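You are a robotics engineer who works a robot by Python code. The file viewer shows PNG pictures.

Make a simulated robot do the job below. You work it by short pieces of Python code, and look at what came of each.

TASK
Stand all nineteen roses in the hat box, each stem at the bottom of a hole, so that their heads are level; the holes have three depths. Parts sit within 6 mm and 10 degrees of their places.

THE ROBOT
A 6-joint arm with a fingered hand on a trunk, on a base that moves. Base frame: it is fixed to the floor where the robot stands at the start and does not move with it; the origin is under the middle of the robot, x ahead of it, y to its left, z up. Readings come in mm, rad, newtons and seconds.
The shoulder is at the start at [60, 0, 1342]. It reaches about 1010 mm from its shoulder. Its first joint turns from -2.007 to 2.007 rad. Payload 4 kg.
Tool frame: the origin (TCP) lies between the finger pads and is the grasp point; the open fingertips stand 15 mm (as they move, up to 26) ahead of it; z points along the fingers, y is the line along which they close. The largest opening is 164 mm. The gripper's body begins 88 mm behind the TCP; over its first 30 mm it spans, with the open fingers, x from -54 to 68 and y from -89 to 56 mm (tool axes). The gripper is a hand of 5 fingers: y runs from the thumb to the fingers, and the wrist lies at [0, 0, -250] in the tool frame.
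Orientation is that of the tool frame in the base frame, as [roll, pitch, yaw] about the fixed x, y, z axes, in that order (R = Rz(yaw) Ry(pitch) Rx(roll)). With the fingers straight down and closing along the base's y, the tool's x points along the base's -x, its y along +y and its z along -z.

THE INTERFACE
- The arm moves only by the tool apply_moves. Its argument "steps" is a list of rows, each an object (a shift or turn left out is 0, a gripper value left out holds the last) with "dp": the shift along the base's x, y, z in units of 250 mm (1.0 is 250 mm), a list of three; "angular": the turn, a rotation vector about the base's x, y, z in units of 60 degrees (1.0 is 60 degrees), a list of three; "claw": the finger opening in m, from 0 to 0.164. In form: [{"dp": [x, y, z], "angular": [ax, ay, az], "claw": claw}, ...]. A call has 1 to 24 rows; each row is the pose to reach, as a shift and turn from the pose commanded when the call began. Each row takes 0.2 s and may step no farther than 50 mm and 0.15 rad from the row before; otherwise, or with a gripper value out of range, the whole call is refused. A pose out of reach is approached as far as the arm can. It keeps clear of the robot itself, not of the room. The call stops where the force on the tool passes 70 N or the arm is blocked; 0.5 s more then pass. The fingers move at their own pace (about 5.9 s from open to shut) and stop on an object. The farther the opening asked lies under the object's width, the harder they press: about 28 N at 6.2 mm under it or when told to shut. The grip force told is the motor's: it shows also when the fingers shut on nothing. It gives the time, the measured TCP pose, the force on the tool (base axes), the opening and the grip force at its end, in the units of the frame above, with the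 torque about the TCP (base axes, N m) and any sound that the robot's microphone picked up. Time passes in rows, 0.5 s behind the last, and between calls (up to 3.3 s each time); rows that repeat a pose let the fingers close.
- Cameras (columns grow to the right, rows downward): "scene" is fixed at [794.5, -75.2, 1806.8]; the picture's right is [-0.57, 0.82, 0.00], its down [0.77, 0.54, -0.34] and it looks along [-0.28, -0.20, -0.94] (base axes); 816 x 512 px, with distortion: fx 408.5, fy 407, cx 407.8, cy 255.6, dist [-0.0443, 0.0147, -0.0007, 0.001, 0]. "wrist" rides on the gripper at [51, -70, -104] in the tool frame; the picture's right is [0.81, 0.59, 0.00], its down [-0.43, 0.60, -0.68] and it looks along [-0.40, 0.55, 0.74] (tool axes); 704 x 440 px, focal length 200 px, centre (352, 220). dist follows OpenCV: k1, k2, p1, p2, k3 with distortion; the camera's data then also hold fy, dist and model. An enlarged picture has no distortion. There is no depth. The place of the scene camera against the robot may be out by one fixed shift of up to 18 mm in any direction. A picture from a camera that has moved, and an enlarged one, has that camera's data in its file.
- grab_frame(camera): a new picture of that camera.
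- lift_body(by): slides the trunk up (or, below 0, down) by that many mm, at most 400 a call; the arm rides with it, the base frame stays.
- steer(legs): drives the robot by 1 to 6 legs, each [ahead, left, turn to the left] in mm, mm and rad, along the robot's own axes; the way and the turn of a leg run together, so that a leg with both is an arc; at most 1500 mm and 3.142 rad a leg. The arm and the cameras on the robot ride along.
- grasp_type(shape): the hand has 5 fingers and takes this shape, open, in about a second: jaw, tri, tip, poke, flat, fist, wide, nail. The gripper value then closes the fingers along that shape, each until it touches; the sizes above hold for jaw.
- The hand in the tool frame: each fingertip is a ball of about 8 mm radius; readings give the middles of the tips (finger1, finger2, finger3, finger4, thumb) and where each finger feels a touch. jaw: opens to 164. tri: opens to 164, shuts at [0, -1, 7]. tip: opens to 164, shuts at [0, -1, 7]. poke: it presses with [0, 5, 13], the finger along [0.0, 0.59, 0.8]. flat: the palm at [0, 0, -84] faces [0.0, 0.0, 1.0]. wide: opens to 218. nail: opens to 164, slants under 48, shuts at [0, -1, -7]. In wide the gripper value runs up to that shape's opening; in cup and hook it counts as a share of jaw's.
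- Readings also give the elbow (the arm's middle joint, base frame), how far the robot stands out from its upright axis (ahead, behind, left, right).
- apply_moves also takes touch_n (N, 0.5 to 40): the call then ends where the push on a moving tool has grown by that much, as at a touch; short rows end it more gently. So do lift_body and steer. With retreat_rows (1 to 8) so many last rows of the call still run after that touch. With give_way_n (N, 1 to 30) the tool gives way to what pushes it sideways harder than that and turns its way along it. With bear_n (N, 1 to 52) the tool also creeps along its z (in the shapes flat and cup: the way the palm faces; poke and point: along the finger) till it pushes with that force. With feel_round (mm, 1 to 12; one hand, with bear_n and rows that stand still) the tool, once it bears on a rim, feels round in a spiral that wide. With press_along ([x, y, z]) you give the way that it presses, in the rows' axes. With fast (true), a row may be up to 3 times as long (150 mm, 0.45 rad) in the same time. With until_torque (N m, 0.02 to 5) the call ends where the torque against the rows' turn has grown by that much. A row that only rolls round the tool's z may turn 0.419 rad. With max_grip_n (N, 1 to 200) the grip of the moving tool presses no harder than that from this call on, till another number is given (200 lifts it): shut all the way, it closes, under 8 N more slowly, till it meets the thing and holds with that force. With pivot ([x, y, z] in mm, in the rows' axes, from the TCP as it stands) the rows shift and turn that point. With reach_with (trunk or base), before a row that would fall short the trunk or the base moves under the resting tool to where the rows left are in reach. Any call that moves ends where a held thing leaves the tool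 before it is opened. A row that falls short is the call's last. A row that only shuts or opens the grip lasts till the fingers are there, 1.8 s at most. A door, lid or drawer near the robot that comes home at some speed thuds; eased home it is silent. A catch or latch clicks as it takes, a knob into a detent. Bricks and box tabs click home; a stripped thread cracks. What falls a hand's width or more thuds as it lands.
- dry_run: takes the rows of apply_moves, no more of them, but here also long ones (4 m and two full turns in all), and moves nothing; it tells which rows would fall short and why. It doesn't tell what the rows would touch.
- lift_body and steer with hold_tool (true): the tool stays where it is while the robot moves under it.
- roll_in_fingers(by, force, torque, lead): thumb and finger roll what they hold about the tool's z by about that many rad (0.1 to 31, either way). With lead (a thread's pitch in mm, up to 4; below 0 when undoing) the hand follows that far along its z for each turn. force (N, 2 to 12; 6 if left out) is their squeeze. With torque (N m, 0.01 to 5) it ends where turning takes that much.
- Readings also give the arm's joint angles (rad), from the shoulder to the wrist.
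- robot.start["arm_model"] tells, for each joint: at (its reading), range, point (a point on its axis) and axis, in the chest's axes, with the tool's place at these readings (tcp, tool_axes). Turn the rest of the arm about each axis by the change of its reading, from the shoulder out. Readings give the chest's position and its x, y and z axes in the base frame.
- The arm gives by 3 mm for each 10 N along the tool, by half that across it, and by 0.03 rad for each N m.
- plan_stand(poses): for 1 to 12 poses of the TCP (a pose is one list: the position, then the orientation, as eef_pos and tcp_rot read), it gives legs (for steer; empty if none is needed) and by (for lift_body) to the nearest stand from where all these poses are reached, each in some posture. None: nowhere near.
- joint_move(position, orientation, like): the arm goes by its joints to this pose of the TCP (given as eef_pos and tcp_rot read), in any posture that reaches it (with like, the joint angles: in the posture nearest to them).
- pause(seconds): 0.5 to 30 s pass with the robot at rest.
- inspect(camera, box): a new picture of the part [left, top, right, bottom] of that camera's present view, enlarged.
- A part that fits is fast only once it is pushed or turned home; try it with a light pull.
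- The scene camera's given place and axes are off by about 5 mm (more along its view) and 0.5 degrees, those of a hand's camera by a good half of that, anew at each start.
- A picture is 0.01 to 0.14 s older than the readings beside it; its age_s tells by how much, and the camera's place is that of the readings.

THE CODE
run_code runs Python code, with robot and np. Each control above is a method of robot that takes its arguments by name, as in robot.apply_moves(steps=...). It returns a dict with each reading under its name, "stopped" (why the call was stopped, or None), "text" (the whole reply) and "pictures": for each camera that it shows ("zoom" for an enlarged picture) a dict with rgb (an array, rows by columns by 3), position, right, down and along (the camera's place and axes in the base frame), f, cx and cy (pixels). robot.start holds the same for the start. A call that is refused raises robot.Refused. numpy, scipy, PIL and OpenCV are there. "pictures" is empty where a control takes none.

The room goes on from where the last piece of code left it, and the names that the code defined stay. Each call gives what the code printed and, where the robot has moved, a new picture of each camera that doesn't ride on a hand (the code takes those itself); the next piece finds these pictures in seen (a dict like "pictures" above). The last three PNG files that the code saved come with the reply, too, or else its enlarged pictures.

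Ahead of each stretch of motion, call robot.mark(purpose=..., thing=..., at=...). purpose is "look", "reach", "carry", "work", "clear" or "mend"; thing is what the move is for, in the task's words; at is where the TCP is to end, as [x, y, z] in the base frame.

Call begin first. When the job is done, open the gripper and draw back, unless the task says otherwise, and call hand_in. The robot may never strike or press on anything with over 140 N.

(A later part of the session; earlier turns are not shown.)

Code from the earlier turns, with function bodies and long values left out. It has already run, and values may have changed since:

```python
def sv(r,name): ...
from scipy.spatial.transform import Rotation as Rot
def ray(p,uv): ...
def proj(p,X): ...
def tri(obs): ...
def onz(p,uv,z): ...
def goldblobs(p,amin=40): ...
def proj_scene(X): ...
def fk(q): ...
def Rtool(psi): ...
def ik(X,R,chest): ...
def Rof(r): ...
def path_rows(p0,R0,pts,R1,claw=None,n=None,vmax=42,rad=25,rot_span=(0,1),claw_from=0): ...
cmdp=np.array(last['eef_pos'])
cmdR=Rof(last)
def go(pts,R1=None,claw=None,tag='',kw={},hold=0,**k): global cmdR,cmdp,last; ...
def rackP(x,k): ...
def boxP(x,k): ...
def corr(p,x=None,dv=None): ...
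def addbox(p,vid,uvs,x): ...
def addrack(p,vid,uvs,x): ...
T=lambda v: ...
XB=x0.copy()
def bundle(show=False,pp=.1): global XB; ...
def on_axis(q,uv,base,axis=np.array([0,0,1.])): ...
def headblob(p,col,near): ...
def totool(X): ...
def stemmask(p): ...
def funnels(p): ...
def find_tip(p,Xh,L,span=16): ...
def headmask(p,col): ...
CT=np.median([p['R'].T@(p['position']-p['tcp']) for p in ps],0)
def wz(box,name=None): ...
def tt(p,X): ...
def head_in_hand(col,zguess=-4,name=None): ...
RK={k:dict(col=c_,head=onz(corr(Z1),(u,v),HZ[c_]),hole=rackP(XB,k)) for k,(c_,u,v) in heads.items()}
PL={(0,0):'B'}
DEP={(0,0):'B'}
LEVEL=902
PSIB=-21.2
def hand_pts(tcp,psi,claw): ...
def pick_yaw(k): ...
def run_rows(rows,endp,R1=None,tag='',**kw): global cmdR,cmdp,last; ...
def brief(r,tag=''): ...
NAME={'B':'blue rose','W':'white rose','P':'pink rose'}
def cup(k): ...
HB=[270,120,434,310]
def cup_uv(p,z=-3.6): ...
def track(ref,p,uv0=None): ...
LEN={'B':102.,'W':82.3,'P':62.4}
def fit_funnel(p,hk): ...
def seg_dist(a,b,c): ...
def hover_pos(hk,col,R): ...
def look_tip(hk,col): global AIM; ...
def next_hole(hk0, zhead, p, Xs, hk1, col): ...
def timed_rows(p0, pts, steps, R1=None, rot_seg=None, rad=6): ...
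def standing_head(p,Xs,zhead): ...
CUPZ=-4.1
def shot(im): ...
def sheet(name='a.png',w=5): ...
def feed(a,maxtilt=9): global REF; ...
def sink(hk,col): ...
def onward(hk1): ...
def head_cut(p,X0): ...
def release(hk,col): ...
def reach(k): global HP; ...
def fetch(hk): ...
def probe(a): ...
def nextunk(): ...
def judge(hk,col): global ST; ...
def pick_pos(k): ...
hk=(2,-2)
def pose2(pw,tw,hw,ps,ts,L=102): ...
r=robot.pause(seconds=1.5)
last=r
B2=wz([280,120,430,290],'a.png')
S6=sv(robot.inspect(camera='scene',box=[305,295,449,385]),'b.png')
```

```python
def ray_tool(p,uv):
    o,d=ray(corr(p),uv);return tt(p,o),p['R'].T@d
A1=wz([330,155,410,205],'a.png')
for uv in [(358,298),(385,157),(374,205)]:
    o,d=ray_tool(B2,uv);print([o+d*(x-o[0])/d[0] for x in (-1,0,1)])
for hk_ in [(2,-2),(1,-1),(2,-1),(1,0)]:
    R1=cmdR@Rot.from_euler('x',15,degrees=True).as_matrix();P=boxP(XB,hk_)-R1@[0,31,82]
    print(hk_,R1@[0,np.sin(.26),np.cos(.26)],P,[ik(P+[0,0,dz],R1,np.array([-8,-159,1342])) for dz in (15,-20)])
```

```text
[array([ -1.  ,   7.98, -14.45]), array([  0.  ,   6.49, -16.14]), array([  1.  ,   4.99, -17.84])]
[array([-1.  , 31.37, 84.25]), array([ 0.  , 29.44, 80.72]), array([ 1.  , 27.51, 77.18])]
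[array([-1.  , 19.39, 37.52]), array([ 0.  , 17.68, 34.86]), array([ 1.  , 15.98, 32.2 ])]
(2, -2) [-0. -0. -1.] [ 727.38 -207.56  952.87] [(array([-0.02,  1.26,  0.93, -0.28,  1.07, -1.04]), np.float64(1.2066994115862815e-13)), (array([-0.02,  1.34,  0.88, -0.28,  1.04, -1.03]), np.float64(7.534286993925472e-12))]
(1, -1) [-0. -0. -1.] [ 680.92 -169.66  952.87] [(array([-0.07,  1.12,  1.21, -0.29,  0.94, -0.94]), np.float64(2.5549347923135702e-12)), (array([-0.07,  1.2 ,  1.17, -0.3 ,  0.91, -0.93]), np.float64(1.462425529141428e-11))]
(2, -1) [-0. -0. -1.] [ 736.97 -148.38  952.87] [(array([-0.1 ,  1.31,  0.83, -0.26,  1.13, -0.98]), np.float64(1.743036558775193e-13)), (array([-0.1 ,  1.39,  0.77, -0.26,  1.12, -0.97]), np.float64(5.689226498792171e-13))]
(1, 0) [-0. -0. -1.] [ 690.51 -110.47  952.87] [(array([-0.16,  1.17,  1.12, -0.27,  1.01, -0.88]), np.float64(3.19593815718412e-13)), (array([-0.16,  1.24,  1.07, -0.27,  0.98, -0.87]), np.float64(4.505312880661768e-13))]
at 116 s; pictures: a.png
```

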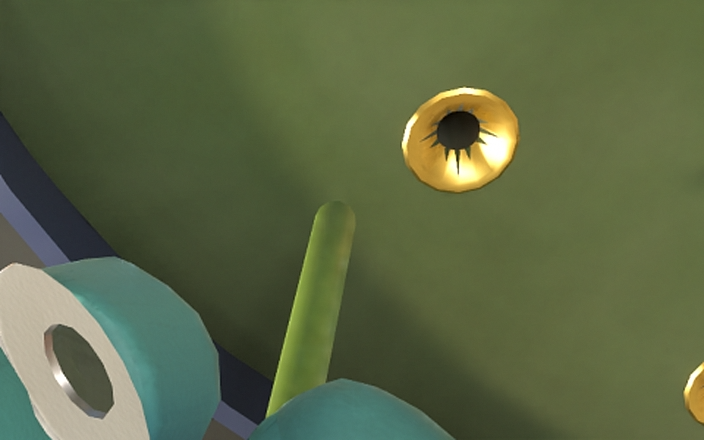

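```python
o,d=ray_tool(A1,(335,221));tipT=o+d*(82.4-o[2])/d[2];print(tipT)
R1=Rtool(PSIB)@Rot.from_euler('x',13.8,degrees=True).as_matrix();dW=R1@d;mouth=boxP(XB,hk)+[.8,0,-2.5]
P=mouth-dW*(11/-dW[2])-R1@tipT+(cmdp-A1['tcp'])
robot.mark(purpose='mend',thing='blue rose',at=P.tolist())
run_rows(path_rows(cmdp,cmdR,[P],R1,n=8),P,R1,'tilt');print(last['fingertips'])
A1=wz([330,155,410,205],'a.png');B2=wz([280,120,430,290],'b.png')
```

```text
[ 0.16 29.98 82.4 ]
tilt     t 118.3 [725.0, -209.6, 962.1] F [0.4, -0.6, 0.2] gap 9.6 grip 6.2 {'touch': [None, [5.3, 11.1, 2.6], [-5.3, 10.4, 2.3], None, [0.0, -15.5, -13.1]]}
[[89.3, -29.5, 4.7], [8.9, 9.0, 5.7], [-7.9, 9.0, 5.4], [-89.3, -28.5, 5.3], [0.2, -10.1, 5.0]]
at 118 s; pictures: scene, a.png, b.png
```

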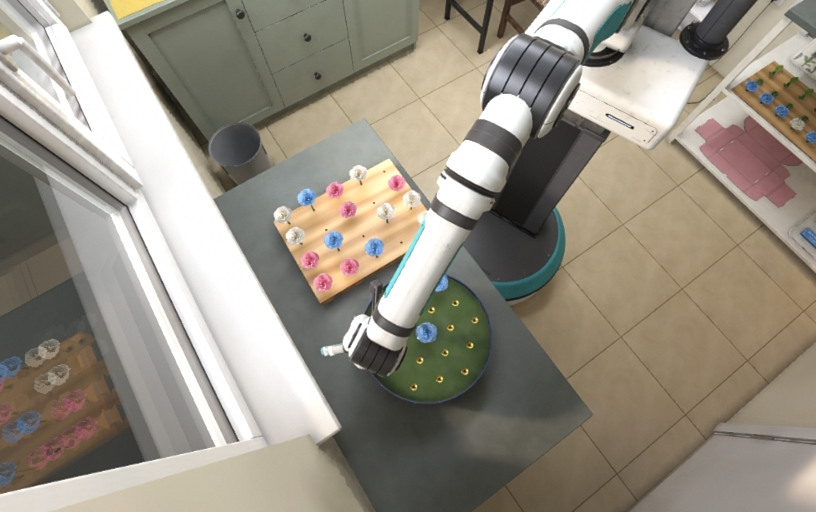

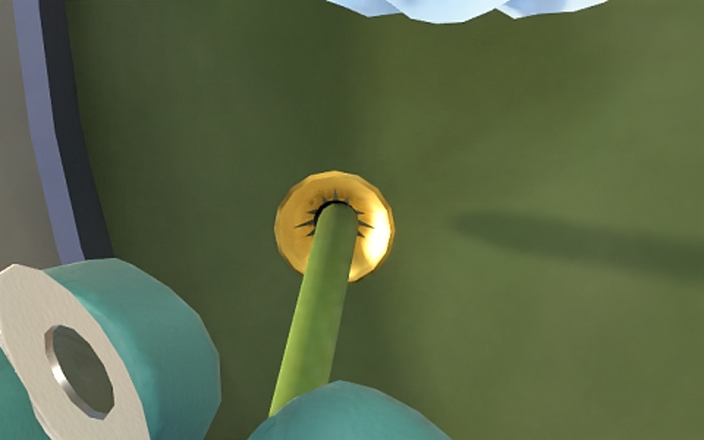

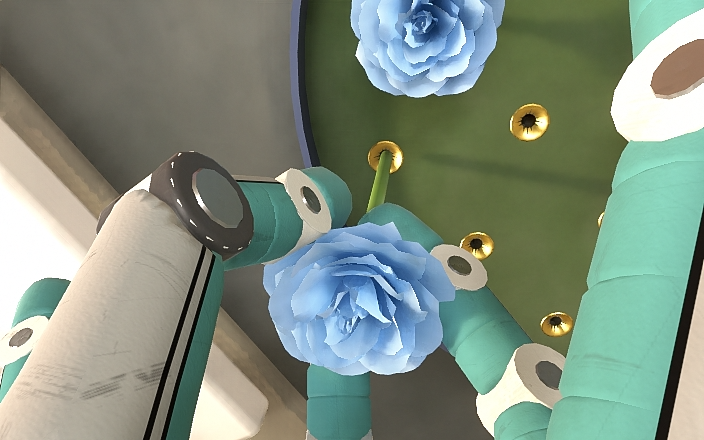

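```python
F,fs=fit_funnel(A1,hk);o,d=ray_tool(A1,(337.5,222));tipT=o+d*(82.4-o[2])/d[2];Xt=A1['tcp']+A1['R']@tipT;sh_=F-[0,0,2.5]-Xt;dW=A1['R']@d;print(sh_,fs)
P=cmdp+sh_+dW-[0,0,14]
robot.mark(purpose='mend',thing='blue rose',at=P.tolist())
try: run_rows(timed_rows(cmdp,[cmdp+sh_-dW*7,cmdp+sh_+dW,P],[3,2.5,3.5],rad=1),P,tag='feed',touch_n=3)
finally: A1=wz([330,155,410,205],'a.png');B2=wz([280,120,430,290],'b.png')
```

```text
[  4.01   1.54 -11.65] 0.5954070687294006
feed     t 120.7 [728.7, -208.0, 935.3] F [-1.1, -0.6, 0.3] gap 8.6 grip 5.9 {'touch': [None, [4.2, 11.3, 2.9], [-5.3, 10.7, 2.0], None, [1.2, -14.9, -12.5]]}
at 121 s; pictures: scene, a.png, b.png
```

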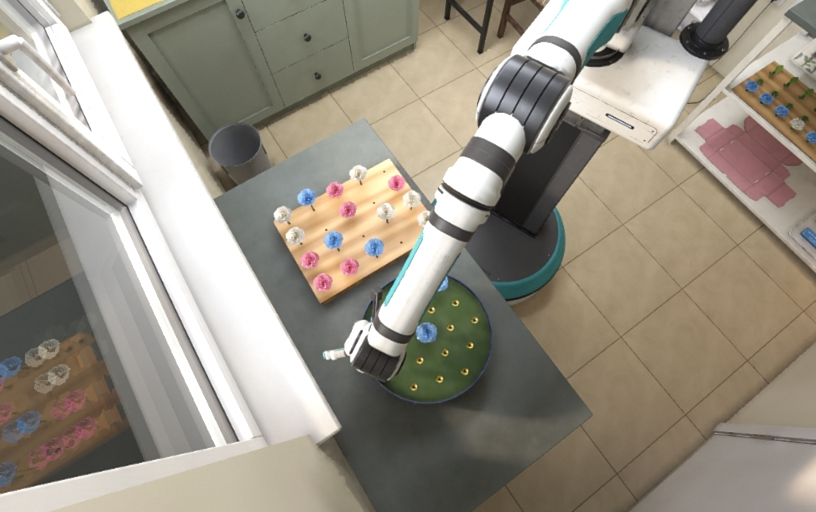

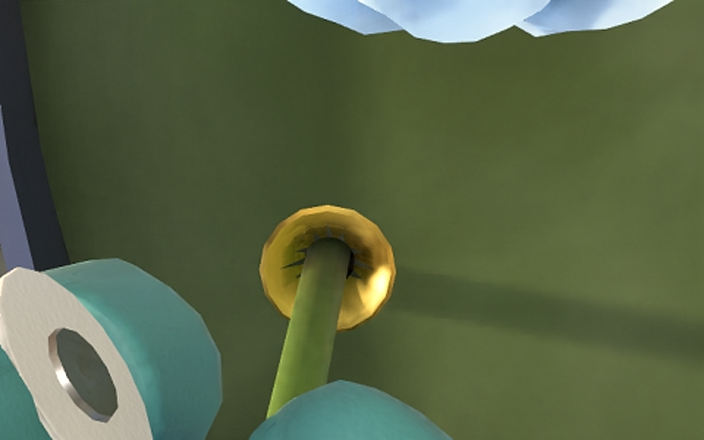

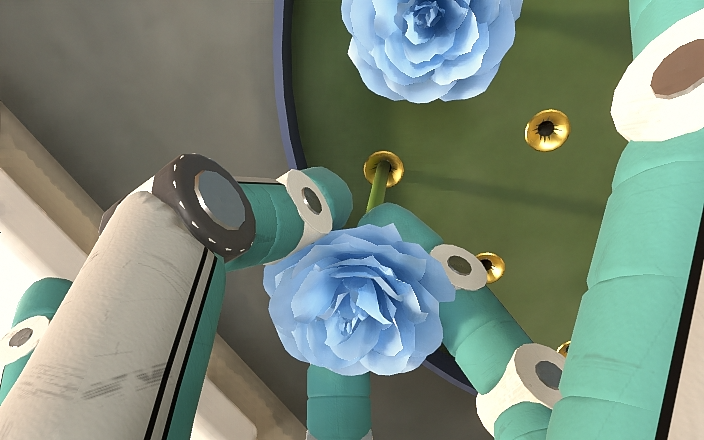

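```python
F,fs=fit_funnel(A1,hk);off=cmdp-(A1['tcp']+np.array(last['eef_pos']))/2;P=np.r_[(F[:2]+boxP(XB,hk)[:2])/2+[.4,0],942]+off;print(off)
rows=[{'claw':.0305}]+path_rows(cmdp,cmdR,[P],Rtool(PSIB),30.5,n=6)
rows[0]={'dp':[0,0,1/250],'claw':.0305};rows.insert(1,{'dp':[0,0,2/250],'claw':.0305})
for rw in rows[2:]: rw['dp'][2]=max(rw['dp'][2],3/250)
robot.mark(purpose='mend',thing='blue rose',at=P.tolist())
run_rows(rows,P,Rtool(PSIB),'uprighthand');print(last['fingertips'])
REF=wz(HB,'a.png');uv,ar,im=head_cut(REF,REF['tcp']+[0,0,4]);print(tt(REF,on_axis(corr(REF),uv,REF['tcp'])),ar)
```

```text
[-0.4   0.75  0.15]
uprighthand t 122.9 [732.1, -199.1, 942.9] F [-0.3, 1.5, -0.5] gap 29.3 grip 0.0 
[[113.3, -37.1, -11.6], [14.1, 19.1, 7.0], [-13.5, 19.0, 7.1], [-112.6, -36.4, -9.7], [0.1, -22.9, 7.4]]
[ 0.81  0.57 -4.73] 0.9357555637526128
at 123 s; pictures: scene, a.png
```

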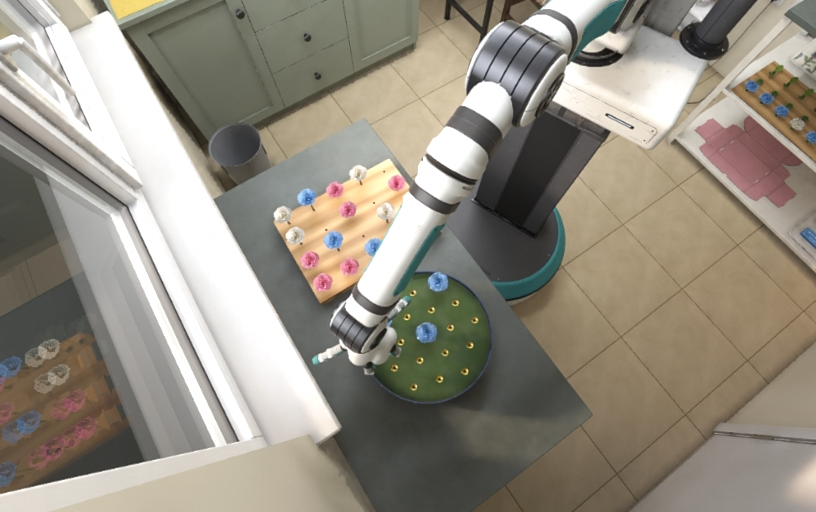

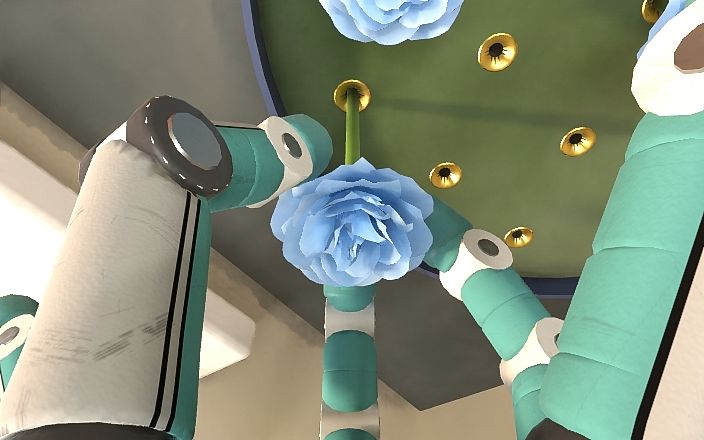

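```python
def hover_pos(hk,col,R):
    cam=R@CT;cd=cam[:2]/np.linalg.norm(cam[:2]);tz=LEN[col]+CUPZ;h=boxP(XB,hk)
    return np.r_[h[:2]+cd*13*87/(104+tz),863.2+13+tz]
def ray_err(a):
    d=ray(corr(a['p']),a['b'])[1];s=a['F']-[0,0,2.5]-a['Xt'];return (s-d*s[2]/d[2])[:2],s,d
def feed(a,maxtilt=8):
    global REF
    col=a['col']
    for i in range(4):
        if not(a['s']>1.5 and a['fs']>.3 and a['tilt']<maxtilt): shot(a['im']);shot(wz(HB)['rgb']);raise RuntimeError('check the aim')
        e,s,d=ray_err(a)
        if np.linalg.norm(e)<1.0: break
        if i==3: shot(a['im']);raise RuntimeError('aim does not settle')
        P=cmdp+s-d*(8.5/-d[2]);robot.mark(purpose='carry',thing=NAME[col],at=P.tolist())
        dp=(P-cmdp)/250;run_rows([{'dp':(dp*[.6,.6,.3]).tolist()},{'dp':(dp*[1,1,.8]).tolist()},{'dp':dp.tolist()}],P,tag='line up');a=look_tip(a['hk'],col)
    shot(a['im']);REF=wz(HB);p=a['p']
    P1=cmdp+s-d*6.5;P2=cmdp+s+d*.3;up=(cmdp+a['F']-p['tcp'])[:2]
    P3=P2-[0,0,2.5];P4=np.r_[up,P2[2]-4.5];P5=np.r_[up,P2[2]-6.5]
    robot.mark(purpose='carry',thing=NAME[col],at=P5.tolist())
    run_rows(timed_rows(cmdp,[P1,P2,P3,P4,P5],[4,2.5,3,4,4],rad=1.2),P5,tag='feed')
    p=wz(HB);X,xt,sc,s=track(REF,p);print('   off ray',e,'in cup',xt,sc,s)
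    if not(xt[2]>CUPZ-3 and np.hypot(*xt[:2])<3 and sc>.55 and s<1.06): shot(p['rgb']);raise RuntimeError('stem did not slide in')
    REF=p
def lower(hk,col):
    P=np.r_[cmdp[:2],cmdp[2]+909-(REF['tcp'][2]+last['eef_pos'][2])/2]
    if P[2]<cmdp[2]-2:
        robot.mark(purpose='carry',thing=NAME[col],at=P.tolist())
        try: run_rows(path_rows(cmdp,cmdR,[P],None,n=max(2,int(np.sqrt(abs(P[2]-cmdp[2]))*.9))),P,tag='sink')
        except RuntimeError as e:
            if 'left the tool' not in str(e): raise
    return judge(hk,col)
def probe(a): feed(a);return lower(a['hk'],a['col'])
def next_hole(hk0,zhead,p,Xs,hk1,col):
    Xh=Xs;off=cmdp-(p['tcp']+np.array(last['eef_pos']))/2;h0=boxP(XB,hk0)+[.8,0,0];h1=boxP(XB,hk1)
    e=(Xh-p['tcp'])[:2];print('   head off centre',e,'lean',(Xh-h0)[:2])
    c=cmdp[:2]+e;ze=zhead+CUPZ+off[2];H=hover_pos(hk1,col,cmdR)+off+[.8,0,0];zt=H[2]+3
    if any(seg_dist(h0[:2],h1[:2],boxP(XB,k)[:2])<40 for k in PL): zt=924+LEN[col]+CUPZ
    pts=[np.r_[c,max(ze-7,cmdp[2]+.3)],np.r_[c,ze+4],np.r_[h0[:2]+off[:2],ze+14],np.r_[h0[:2]+off[:2],zt],np.r_[H[:2],zt],H]
    robot.mark(purpose='carry',thing=NAME[col],at=H.tolist())
    run_rows(timed_rows(cmdp,pts,[12 if ze-cmdp[2]>15 else 3,5,8,25,30,12]),H,tag='next')
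OFFB=np.array([-.3,-.2,.5])
try: n=lower(hk,'B')
finally: sheet()
```

```text
sink     t 124.3 [731.4, -198.8, 908.0] F [0.5, 0.2, -0.9] gap 29.3 grip 0.0 
   hole (2, -2) head [ 729.98 -198.48  911.62] in tool [ 0.07  0.05 -3.26] match 0.9 scale 1
   => (2, -2) B
at 124 s; pictures: scene, a.png
```

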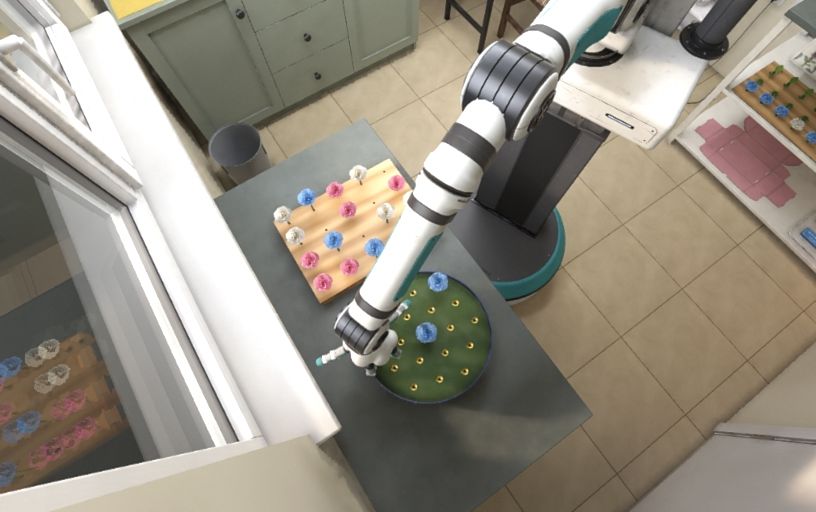

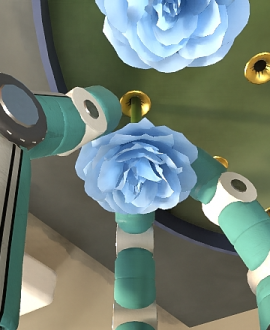

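```python
def pick_pos(k):
    v=RK[k];return np.r_[v['head'][:2]+[0,.3],v['head'][2]+CUPZ-5.5]
try:
    release((2,-2),'B');reach((2,3));n=probe(fetch(nextunk()))
finally: sheet()
```

```text
release  t 126.6 [729.5, -199.5, 932.5] F [0.2, 0.6, -0.8] gap 46.4 grip 0.0 
   placed (2, -2) B head z 901.2 area 0.89
pick (2, 3) B -21.2 19.5
reach    t 129.0 [535.9, -343.3, 883.6] F [0.3, 0.3, 0.1] gap 51.2 grip 0.0 
   head off centre: wrist [-0.77 -1.05] scene [0.87 1.11 9.91] area 0.92
cup      t 130.8 [535.8, -343.2, 884.1] F [0.5, 0.4, 0.0] gap 30.0 grip 0.0 
carry    t 135.0 [679.8, -165.3, 972.0] F [0.1, 0.0, 0.4] gap 29.9 grip 0.1 
   aim (1, -1) tip in tool [ 1.1  -0.34 97.9 ] tilt 0.6 score 2.35 funnel off [-0.4 -0.2] 0.6 tip->mouth [  6.13   3.22 -11.59]
line up  t 135.8 [682.9, -164.5, 969.5] F [-0.7, -0.7, 0.7] gap 29.9 grip 0.1 
   aim (1, -1) tip in tool [ 1.04 -0.37 97.89] tilt 0.5 score 2.08 funnel off [1.4 1. ] 0.6 tip->mouth [ 3.51  2.79 -9.13]
feed     t 137.3 [684.0, -161.2, 954.9] F [0.3, -0.5, -0.7] gap 29.9 grip 0.0 
   off ray [0.17 0.64] in cup [ 0.07  0.05 -3.7 ] 0.99 1
sink     t 138.8 [686.8, -160.9, 908.1] F [0.0, -0.6, -0.5] gap 29.9 grip 0.0 
   hole (1, -1) head [ 686.72 -162.19  943.02] in tool [ -0.88  -0.66 -34.6 ] match 0.47 scale 1.22
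   standing: template [ -0.76  -0.74 -33.34] outline [  0.13  -1.55 -33.34] 0.9
   => (1, -1) P
at 139 s; pictures: scene, a.png
```

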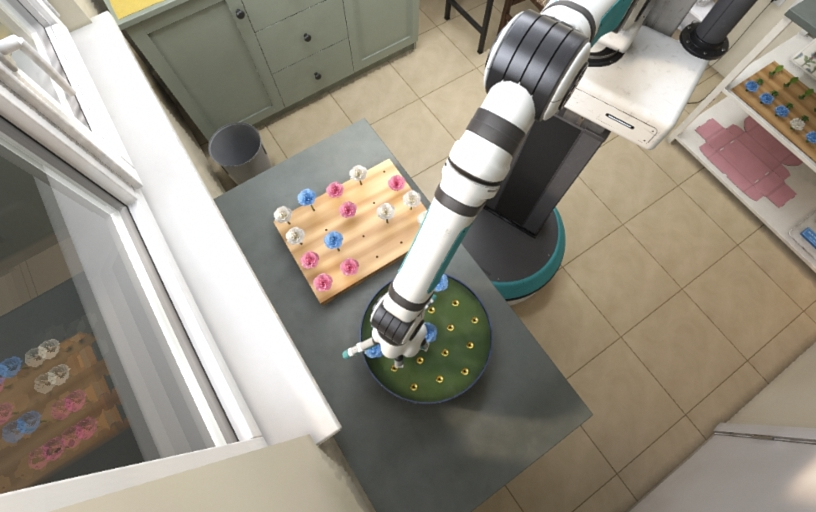

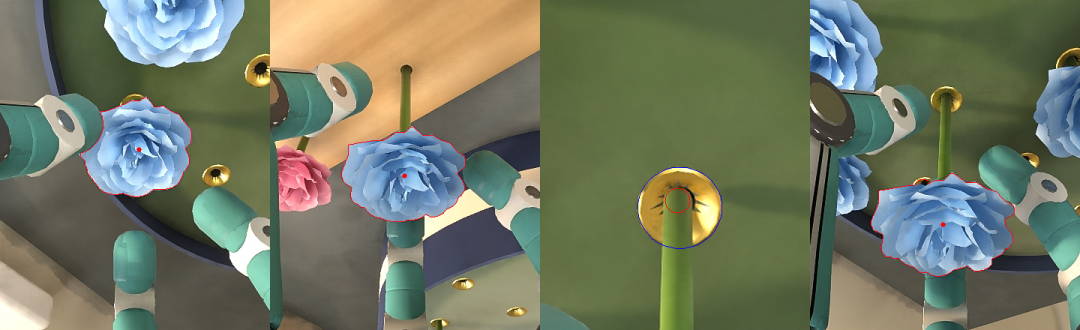

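```python
try:
    for i in range(4):
        n=onward(nextunk())
        if n==0: break
finally: sheet(w=4)
```

```text
head off centre [-0.06 -1.14] lean [ 1.15 -0.91]
next     t 141.5 [736.0, -142.5, 974.3] F [0.0, -0.4, -0.6] gap 29.9 grip 0.0 
   aim (2, -1) tip in tool [ 1.52 -0.18 97.89] tilt 0.8 score 2.38 funnel off [-0.6  1.3] 0.58 tip->mouth [  6.83   3.06 -13.19]
line up  t 142.4 [739.3, -142.1, 969.8] F [-1.1, 0.2, -0.3] gap 29.9 grip 0.1 
   aim (2, -1) tip in tool [ 1.48 -0.14 97.89] tilt 0.7 score 2.28 funnel off [-0.4  1.8] 0.59 tip->mouth [ 3.38  1.52 -9.03]
feed     t 143.9 [741.2, -140.2, 953.5] F [-0.3, -0.3, 0.0] gap 29.9 grip 0.1 
   off ray [ 0.11 -0.62] in cup [ 0.07  0.05 -3.7 ] 0.97 1
sink     t 145.4 [740.6, -140.0, 909.7] F [0.0, -0.2, -0.1] gap 29.9 grip 0.0 {'touch': [[110.4, -34.1, -3.0], None, None, None, None]}
   hole (2, -1) head [ 742.15 -140.22  920.04] in tool [-0.49 -0.36 -8.83] match 0.91 scale 1.05
   standing: template [  1.04  -2.4  -11.34] outline [  1.31  -2.17 -11.34] 0.94
   => (2, -1) W
   head off centre [-1.91 -1.69] lean [-1.02 -1.15]
next     t 147.9 [744.0, -84.9, 972.8] F [-0.5, 0.9, 0.1] gap 29.9 grip 0.2 
   aim (2, 0) tip in tool [ 0.62 -0.32 97.9 ] tilt 0.3 score 2.24 funnel off [0.9 0.3] 0.57 tip->mouth [  6.22   4.11 -12.6 ]
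line up  t 148.7 [749.5, -83.2, 969.3] F [0.1, -0.6, -0.6] gap 29.9 grip 0.0 
   aim (2, 0) tip in tool [ 0.68 -0.41 97.89] tilt 0.4 score 2.39 funnel off [0.9 0.4] 0.6 tip->mouth [ 2.4   1.62 -8.27]
feed     t 150.4 [749.4, -80.8, 953.2] F [-0.1, 0.4, -0.5] gap 29.9 grip 0.1 
   off ray [-0.63 -0.32] in cup [ 0.07  0.05 -3.7 ] 0.98 1
sink     t 152.0 [749.7, -80.2, 908.8] F [1.1, 0.0, 0.6] gap 29.9 grip 0.1 
   hole (2, 0) head [749.95 -81.   946.72] in tool [ -0.49  -0.36 -37.57] match 0.44 scale 1.22
   standing: template [ -3.16   3.31 -32.63] outline [ -2.16   2.17 -32.63] 0.93
   => (2, 0) P
   head off centre [3.46 1.64] lean [2.58 2.16]
next     t 154.6 [690.3, -106.7, 974.7] F [0.3, 0.0, 0.5] gap 29.9 grip 0.0 
   aim (1, 0) tip in tool [ 2.47 -1.91 97.85] tilt 1.5 score 2.39 funnel off [1.2 0.1] 0.58 tip->mouth [  6.91   4.87 -14.33]
line up  t 155.5 [694.5, -102.9, 969.1] F [0.8, -0.4, -0.5] gap 29.9 grip 0.1 
   aim (1, 0) tip in tool [ 2.74 -2.27 97.84] tilt 1.8 score 1.98 funnel off [0.9 1.3] 0.57 tip->mouth [ 4.13  2.48 -8.89]
line up  t 156.2 [695.4, -102.2, 968.5] F [-0.4, -0.6, -0.1] gap 29.9 grip 0.0 
   aim (1, 0) tip in tool [ 2.48 -1.88 97.86] tilt 1.5 score 2.13 funnel off [0.5 1. ] 0.58 tip->mouth [ 2.59  2.09 -9.02]
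feed     t 157.7 [695.2, -101.0, 952.1] F [0.1, 0.7, -0.8] gap 29.9 grip 0.0 
   off ray [-0.63 -0.01] in cup [ 0.07  0.05 -3.7 ] 0.91 1
sink     t 159.1 [695.6, -102.7, 910.5] F [-0.4, -0.7, -0.4] gap 29.9 grip 0.1 
   hole (1, 0) head [ 694.53 -101.53  920.6 ] in tool [  1.1    0.78 -10.9 ] match 0.85 scale 1.05
   standing: template [  1.66  -0.12 -11.7 ] outline [  2.17  -0.49 -11.7 ] 0.93
   => (1, 0) W
   head off centre [-1.89  0.43] lean [-1.09  0.1 ]
next     t 161.6 [697.8, -45.0, 974.7] F [-0.4, -0.7, -0.3] gap 29.9 grip 0.1 
   aim (1, 1) tip in tool [ 0.04 -2.61 97.88] tilt 1.3 score 2.25 funnel off [ 0.6 -0.6] 0.59 tip->mouth [  6.25   4.22 -12.37]
line up  t 162.4 [702.2, -41.8, 970.7] F [0.0, 0.4, 0.4] gap 29.9 grip 0.1 
   aim (1, 1) tip in tool [ 0.01 -2.58 97.87] tilt 1.3 score 2.27 funnel off [-0.3  1.2] 0.61 tip->mouth [ 1.69  2.04 -7.63]
line up  t 163.5 [701.2, -42.2, 971.5] F [-1.1, -0.5, -1.2] gap 29.9 grip 0.1 
   aim (1, 1) tip in tool [-0.   -2.56 97.87] tilt 1.3 score 2.07 funnel off [0.3 0.9] 0.61 tip->mouth [ 3.9   2.45 -9.38]
feed     t 165.2 [704.1, -44.1, 954.1] F [0.6, 0.6, -0.2] gap 29.9 grip 0.0 
   off ray [0.46 0.35] in cup [ 0.07  0.05 -3.7 ] 0.93 1
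sink     t 166.8 [703.9, -42.4, 910.0] F [0.2, -0.9, 0.5] gap 29.9 grip 0.1 
   hole (1, 1) head [703.5  -42.44 913.66] in tool [ 0.07  0.05 -3.7 ] match 0.92 scale 1
   => (1, 1) B
at 167 s; pictures: scene, a.png
```

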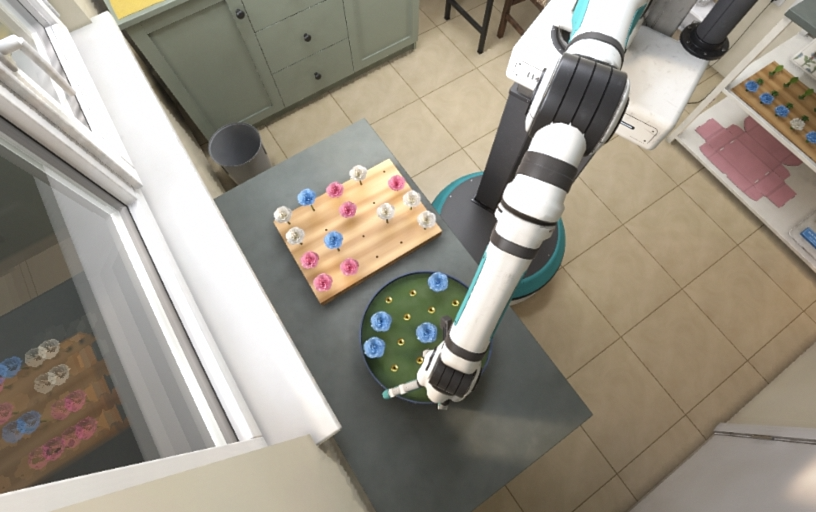

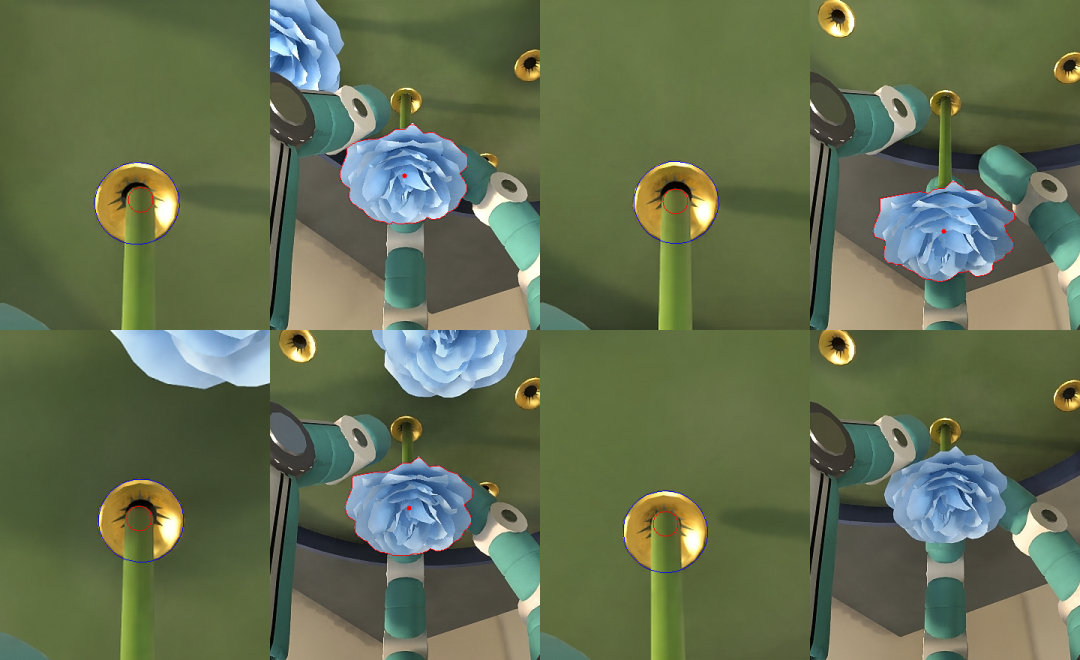

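```python
def hover_pos(hk,col,R):
    cam=R@CT;cd=cam[:2]/np.linalg.norm(cam[:2]);tz=LEN[col]+CUPZ;h=boxP(XB,hk)
    return np.r_[h[:2]+cd*13*87/(104+tz)+[1.6,.6],863.2+13+tz]
def low_z(hk):
    h=boxP(XB,hk);sp=[(h+cmdR@[s*111,-36,0])[:2] for s in (1,-1)]
    return 911.3 if any(np.linalg.norm(s-boxP(XB,q)[:2])<26 for s in sp for q in PL) else 909
def lower(hk,col):
    P=np.r_[cmdp[:2],cmdp[2]+low_z(hk)-(REF['tcp'][2]+last['eef_pos'][2])/2]
    if P[2]<cmdp[2]-2:
        robot.mark(purpose='carry',thing=NAME[col],at=P.tolist())
        try: run_rows(path_rows(cmdp,cmdR,[P],None,n=max(2,int(np.sqrt(abs(P[2]-cmdp[2]))*.9))),P,tag='sink')
        except RuntimeError as e:
            if 'left the tool' not in str(e): raise
    return judge(hk,col)
def feed(a,maxtilt=8):
    global REF
    col=a['col']
    for i in range(4):
        if not(a['s']>1.5 and a['fs']>.3 and a['tilt']<maxtilt): shot(a['im']);shot(wz(HB)['rgb']);raise RuntimeError('check the aim')
        e,s,d=ray_err(a)
        if np.linalg.norm(e)<(1.8 if s[2]<-11 else 1.35): break
        if i==3: shot(a['im']);raise RuntimeError('aim does not settle')
        P=cmdp+s-d*(9/-d[2]);robot.mark(purpose='carry',thing=NAME[col],at=P.tolist())
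        dp=(P-cmdp)/250;run_rows([{'dp':(dp*[.6,.6,.3]).tolist()},{'dp':(dp*[1,1,.8]).tolist()},{'dp':dp.tolist()}],P,tag='line up');a=look_tip(a['hk'],col)
    shot(a['im']);REF=wz(HB);p=a['p']
    P1=cmdp+s-d*max(7,-s[2]-2.5);P2=cmdp+s+d*.3;up=(cmdp+a['F']-p['tcp'])[:2]
    P3=P2-[0,0,2.5];P4=np.r_[up,P2[2]-4.5];P5=np.r_[up,P2[2]-6.5]
    robot.mark(purpose='carry',thing=NAME[col],at=P5.tolist())
    run_rows(timed_rows(cmdp,[P1,P2,P3,P4,P5],[4,2.5,3,4,4],rad=1.2),P5,tag='feed')
    p=wz(HB);X,xt,sc,s=track(REF,p);print('   off ray',e,'in cup',xt,sc,s)
    if not(xt[2]>CUPZ-3 and np.hypot(*xt[:2])<3 and sc>.55 and s<1.06): shot(p['rgb']);raise RuntimeError('stem did not slide in')
    REF=p
try:
    release((1,1),'B');reach((3,2));n=probe(fetch(nextunk()))
    for i in range(2):
        if n==0: break
        n=onward(nextunk())
finally: sheet(w=4);print(DEP)
```

```text
release  t 168.9 [702.8, -41.6, 934.1] F [-0.1, 0.4, 0.4] gap 47.2 grip 0.1 
   placed (1, 1) B head z 903.4 area 0.9
pick (3, 2) B -21.2 20.8
reach    t 173.3 [578.2, -437.4, 882.9] F [0.5, 0.1, -1.5] gap 51.5 grip 0.0 
   head off centre: wrist [-0.21 -0.05] scene [-0.45  1.76 10.57] area 0.92
cup      t 175.0 [578.6, -436.9, 882.8] F [-0.4, -0.7, 0.9] gap 31.5 grip 0.1 
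carry    t 180.7 [654.8, -7.6, 974.3] F [-0.1, 0.8, -0.6] gap 31.6 grip 0.2 
   aim (0, 2) tip in tool [-0.28 -1.58 97.89] tilt 0.8 score 2.26 funnel off [0.3 0. ] 0.59 tip->mouth [  2.95   4.27 -12.95]
line up  t 181.8 [654.2, -6.5, 969.9] F [1.2, -0.4, 0.0] gap 31.6 grip 0.1 
   aim (0, 2) tip in tool [-0.29 -1.63 97.89] tilt 0.8 score 2.15 funnel off [1.  0.8] 0.6 tip->mouth [ 3.79  3.38 -8.53]
line up  t 182.4 [653.2, -4.4, 968.9] F [-0.3, -0.6, 0.1] gap 31.6 grip 0.0 
   aim (0, 2) tip in tool [-0.28 -1.54 97.88] tilt 0.8 score 2.28 funnel off [-0.2  1.3] 0.59 tip->mouth [ 3.92  1.5  -8.74]
feed     t 183.9 [658.3, -5.0, 954.8] F [1.2, -0.2, 0.5] gap 31.6 grip 0.0 
   off ray [ 0.7  -0.49] in cup [ 0.07  0.05 -3.7 ] 0.91 1
sink     t 185.5 [656.6, -5.7, 908.8] F [-0.1, 1.1, 0.3] gap 31.6 grip 0.1 
   hole (0, 2) head [656.75  -3.3  910.8 ] in tool [ 0.31  0.22 -3.7 ] match 0.87 scale 1
   => (0, 2) B
{(0, 0): 'B', (-1, 0): 'P', (-1, -1): 'W', (-2, 0): 'B', (0, -2): 'P', (0, -1): 'W', (1, -2): 'B', (2, -2): 'B', (1, -1): 'P', (2, -1): 'W', (2, 0): 'P', (1, 0): 'W', (1, 1): 'B', (0, 2): 'B'}
at 186 s; pictures: scene, a.png
```

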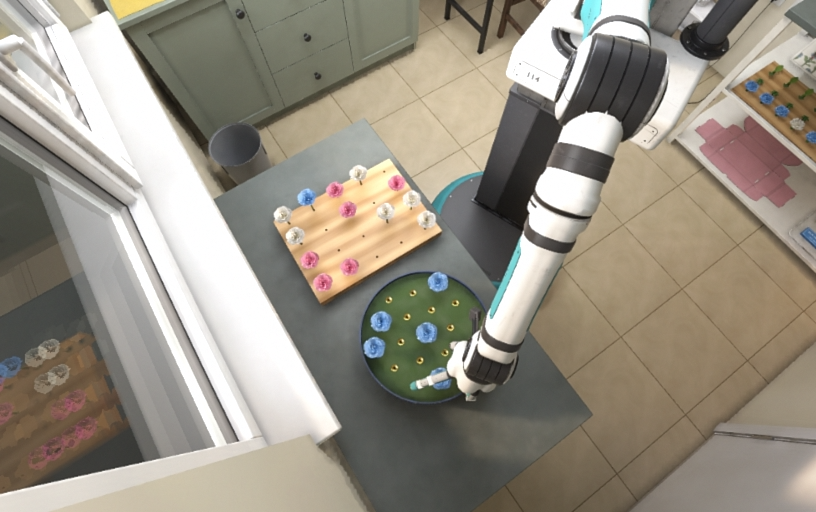

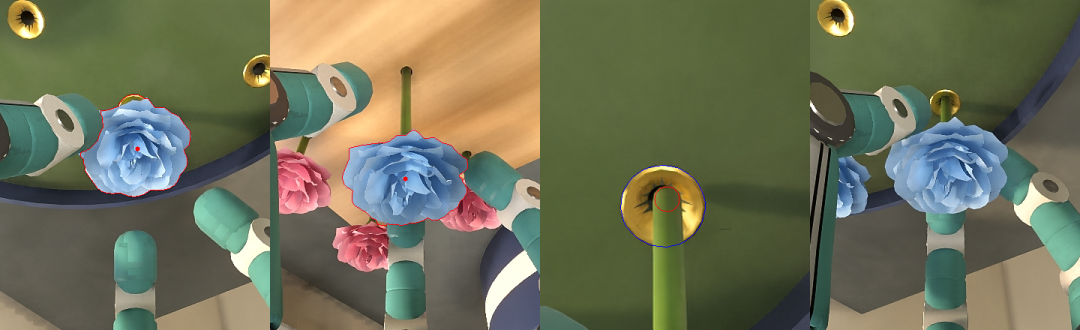

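```python
def fetch(hk):
    k=HP['k'];col=RK[k]['col'];assert .78<HP['ar']<1.03 and np.linalg.norm(HP['e']-HP['es'][:2])<3.2,'check the head'
    e=.8*HP['e']+.2*HP['es'][:2];P=cmdp+np.r_[e,0];dp=(P-cmdp)/250
    rows=[{'dp':(dp*t).tolist(),'claw':.0305} for t in (.6,1,1)]
    lean=(RK[k]['head']-RK[k]['hole'])[:2];c=P[:2]-lean*.9;R1=Rtool(PSIB);H=hover_pos(hk,col,R1)-OFFB;tz=LEN[col]+CUPZ
    tops=[884]+[v['head'][2]+12 for kk,v in RK.items() if kk!=k and seg_dist(c,H[:2],v['head'][:2])<60]+[LEVEL+12 for q in PL if seg_dist(c,H[:2],boxP(XB,q)[:2])<58]
    zt=max(tops)+tz+12
    pts=[P+[0,0,8],np.r_[c,P[2]+16],np.r_[c,P[2]+28],np.r_[c,zt],np.r_[H[:2],zt],H];st=[4,5,10,38,46,22];rad=[2,2,2,22,20]
    if np.linalg.norm(c-H[:2])>430:
        rows+=[{'dp':(dp+[0,0,z/250]).tolist()} for z in (.5,1,2)]
        rows+=[{'dp':(dp+rw['dp']).tolist()} for rw in timed_rows(P,[P+[0,0,2.1]]+pts[:2],[30,4,5],rad=1)][1:]
        run_rows(rows,pts[1],tag='cup');pts,st,rad=pts[2:],st[2:],rad[2:]
    else: run_rows(rows,P,tag='cup')
    del RK[k]
    robot.mark(purpose='carry',thing=NAME[col],at=H.tolist())
    run_rows(timed_rows(cmdp,pts,st,R1,len(pts)-2,rad=rad),H,R1,'carry')
    return look_tip(hk,col)
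OFFB=np.array([-.3,-.8,.5])
try:
    release((0,2),'B');reach((3,0));n=probe(fetch(nextunk()))
    for i in range(2):
        if n==0: break
        n=onward(nextunk())
finally: sheet(w=4);print(DEP)
```

```text
release  t 187.5 [656.2, -5.5, 932.9] F [-0.2, 0.2, 0.2] gap 48.3 grip 0.1 
   placed (0, 2) B head z 899.6 area 0.93
pick (3, 0) B -21.2 24.4
reach    t 193.0 [523.4, -565.6, 882.8] F [-0.2, -0.3, 0.0] gap 53.5 grip 0.0 
   head off centre: wrist [0.5  1.07] scene [ 0.21 -0.14  9.61] area 0.91
cup      t 195.9 [520.7, -565.3, 899.7] F [-0.1, 0.4, -0.5] gap 30.7 grip 0.0 
carry    t 200.9 [644.8, -67.0, 973.8] F [-0.1, 0.2, -0.3] gap 30.7 grip 0.0 
   aim (0, 1) tip in tool [-0.25 -1.74 97.89] tilt 0.9 score 2.22 funnel off [-0.2 -1. ] 0.6 tip->mouth [  2.29   3.39 -12.19]
line up  t 201.8 [643.0, -66.4, 970.4] F [0.1, -0.3, -0.9] gap 30.7 grip 0.1 
   aim (0, 1) tip in tool [-0.19 -1.89 97.88] tilt 0.9 score 2.08 funnel off [-1.7  0.7] 0.6 tip->mouth [ 4.04  2.95 -8.68]
feed     t 203.3 [646.6, -64.9, 954.9] F [0.5, -0.1, -0.2] gap 30.7 grip 0.1 
   off ray [0.85 0.99] in cup [ 0.07  0.05 -3.7 ] 0.94 1
sink     t 205.0 [646.7, -64.6, 910.4] F [-0.4, -0.1, 4.9] gap 30.6 grip 0.1 {'touch': [None, None, [-25.5, 32.0, 0.7], None, None]}
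   hole (0, 1) head [647.51 -65.66 945.59] in tool [ -1.07  -0.8  -35.81] match 0.41 scale 1.22
{(0, 0): 'B', (-1, 0): 'P', (-1, -1): 'W', (-2, 0): 'B', (0, -2): 'P', (0, -1): 'W', (1, -2): 'B', (2, -2): 'B', (1, -1): 'P', (2, -1): 'W', (2, 0): 'P', (1, 0): 'W', (1, 1): 'B', (0, 2): 'B'}
Traceback (most recent call last):
  File "code68", line 21, in <module>
    release((0,2),'B');reach((3,0));n=probe(fetch(nextunk()))
                                      ~~~~~^^^^^^^^^^^^^^^^^^
  File "code64", line 33, in probe
    def probe(a): feed(a);return lower(a['hk'],a['col'])
                                 ~~~~~^^^^^^^^^^^^^^^^^^
  File "code67", line 15, in lower
    return judge(hk,col)
  File "code51", line 6, in judge
    if n is None or sc<.42: shot(p['rgb']);raise RuntimeError('depth unclear')
                                           ^^^^^^^^^^^^^^^^^^^^^^^^^^^^^^^^^^^
RuntimeError: depth unclear
at 205 s; pictures: scene, a.png
```

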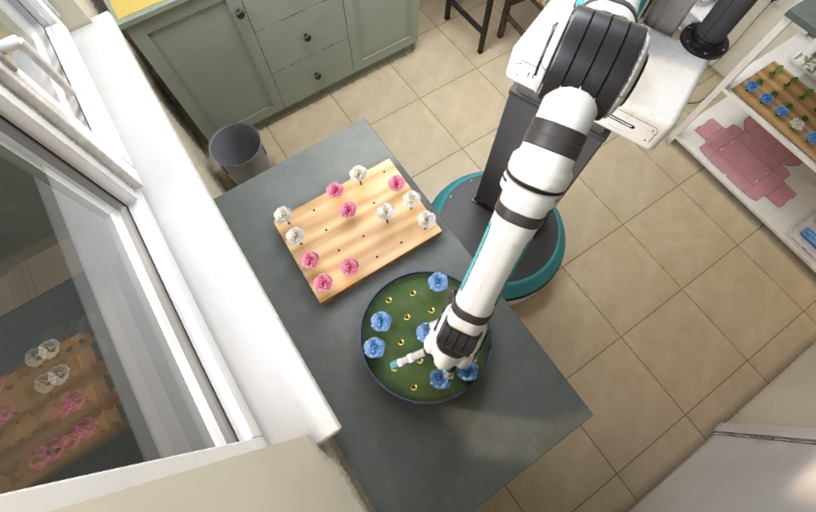

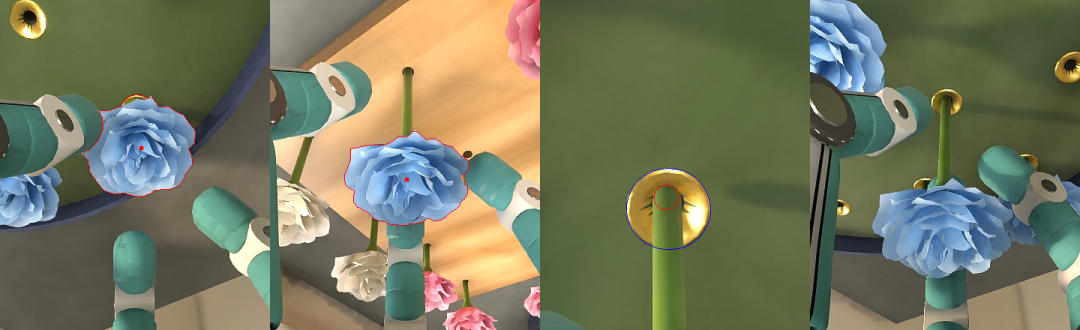

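```python
def min_z(hk,psi,claw,PLs=None):
    # lowest TCP height at which no finger link comes within 1 mm of a placed head (cylinder R 21.5, top 911.5)
    h=boxP(XB,hk);pts=hand_pts(np.r_[h[:2],0],psi,claw);z=890
    for q in (PL if PLs is None else PLs):
        if q==hk: continue
        d=np.maximum(np.linalg.norm(pts[:,:2]-boxP(XB,q)[:2],axis=1)-21.5,0);m=d<9.3
        if m.any(): z=max(z,(911.5+np.sqrt(9.3**2-d[m]**2)-pts[m,2]).max())
    return z
def box_yaw(hk,psi0,want=908,PLs=None):
    c=[(max(min_z(hk,ps,31,PLs),min_z(hk,ps,46,PLs)-5,want)+.04*abs(ps-psi0)+.02*abs(ps-PSIB),float(ps)) for ps in list(PSIB+np.arange(-54,55,3))+[psi0]]
    return min(c)[1]
def psi_now(): return float(np.degrees(np.arctan2(-cmdR[1,0],-cmdR[0,0])))
def low_z(hk,want=909): return max(want,min_z(hk,psi_now(),31)+.3)
print('model for the touch just felt',min_z((0,1),PSIB,31))
def judge(hk,col):
    global ST
    p=wz(HB);X,xt,sc,s=track(REF,p);print('   hole',hk,'head',X,'in tool',xt,'match',sc,'scale',s)
    order='BWP';n=0 if abs(xt[2]-CUPZ)<1.3 and np.hypot(*xt[:2])<1.2 and s==1 and X[2]<919.5 else 1 if 915<X[2]<929 and (s>1 or xt[2]<-8) else 2 if 933<X[2]<951 else None
    if n is None or sc<(.35 if n==2 else .5): shot(p['rgb']);raise RuntimeError('depth unclear')
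    DEP[hk]=order[order.index(col)+n];zh=LEVEL+19.8*n+(p['tcp'][2]-last['eef_pos'][2])/2;Xs=standing_head(p,X,zh)
    if n:
        uv,ar,im=head_cut(p,Xs);Xc=onz(corr(p),uv,zh);shot(im);print('   standing: template',tt(p,Xs),'outline',tt(p,Xc),round(ar,2))
        if .78<ar<1.03 and np.linalg.norm(Xc-Xs)<2.5: Xs=.5*Xc+.5*Xs
    else: shot(p['rgb'])
    print('   =>',hk,DEP[hk]);ST=dict(hk=hk,zh=zh,p=p,Xs=Xs,col=col);return n
def next_hole(hk0,zhead,p,Xs,hk1,col):
    Xh=Xs;off=cmdp-(p['tcp']+np.array(last['eef_pos']))/2;h0=boxP(XB,hk0)+[.4,.4,0];h1=boxP(XB,hk1)
    e=(Xh-p['tcp'])[:2];psi=box_yaw(hk1,psi_now());R1=Rtool(psi);print('   head off centre',e,'next yaw',psi,'lowest',round(min_z(hk1,psi,31),1))
    c=cmdp[:2]+e;ze=zhead+CUPZ+off[2];H=hover_pos(hk1,col,R1)+off+[-.5,.3,0];zt=H[2]+3
    if any(seg_dist(h0[:2],h1[:2],boxP(XB,k)[:2])<40 for k in PL): zt=924+LEN[col]+CUPZ
    pts=[np.r_[c,max(ze-7,cmdp[2]+.3)],np.r_[c,ze+4],np.r_[h0[:2]+off[:2],ze+14],np.r_[h0[:2]+off[:2],zt],np.r_[H[:2],zt],H]
    v=min(30,np.linalg.norm(h1-h0)/max(abs(psi-psi_now())/6.5,1))
    robot.mark(purpose='carry',thing=NAME[col],at=H.tolist())
    run_rows(timed_rows(cmdp,pts,[12 if ze-cmdp[2]>15 else 3,5,8,25,v,12],R1,4),H,R1,tag='next')
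try:
    judge((0,1),'B');n=onward(nextunk())
finally: sheet(w=4);print(DEP)
```

```text
model for the touch just felt 914.6565185363044
   hole (0, 1) head [647.51 -65.66 945.59] in tool [ -1.07  -0.8  -35.81] match 0.41 scale 1.22
   standing: template [ -3.28   2.21 -31.48] outline [ -2.4    1.42 -31.49] 0.92
   => (0, 1) P
   head off centre [3.09 0.6 ] next yaw -6.199999999999999 lowest 904.9
next     t 207.7 [598.3, -30.6, 973.6] F [-0.1, -0.2, -0.3] gap 30.3 grip 0.0 
   aim (-1, 2) tip in tool [ 0.72 -1.23 97.89] tilt 0.7 score 2.18 funnel off [-0.2 -0.9] 0.59 tip->mouth [  2.7    4.49 -11.84]
feed     t 209.6 [599.2, -25.9, 952.5] F [0.3, 0.7, -1.1] gap 30.3 grip 0.1 
   off ray [-0.74  0.7 ] in cup [ 0.07  0.05 -3.7 ] 0.89 1
sink     t 211.1 [599.0, -27.0, 909.3] F [0.1, 0.6, 0.5] gap 30.3 grip 0.1 
   hole (-1, 2) head [599.74 -26.25 923.23] in tool [ -0.48  -0.35 -12.89] match 0.79 scale 1.05
   standing: template [ -0.74   0.06 -11.98] outline [ -1.32   0.35 -11.98] 0.92
   => (-1, 2) W
{(0, 0): 'B', (-1, 0): 'P', (-1, -1): 'W', (-2, 0): 'B', (0, -2): 'P', (0, -1): 'W', (1, -2): 'B', (2, -2): 'B', (1, -1): 'P', (2, -1): 'W', (2, 0): 'P', (1, 0): 'W', (1, 1): 'B', (0, 2): 'B', (0, 1): 'P', (-1, 2): 'W'}
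at 211 s; pictures: scene, a.png
```

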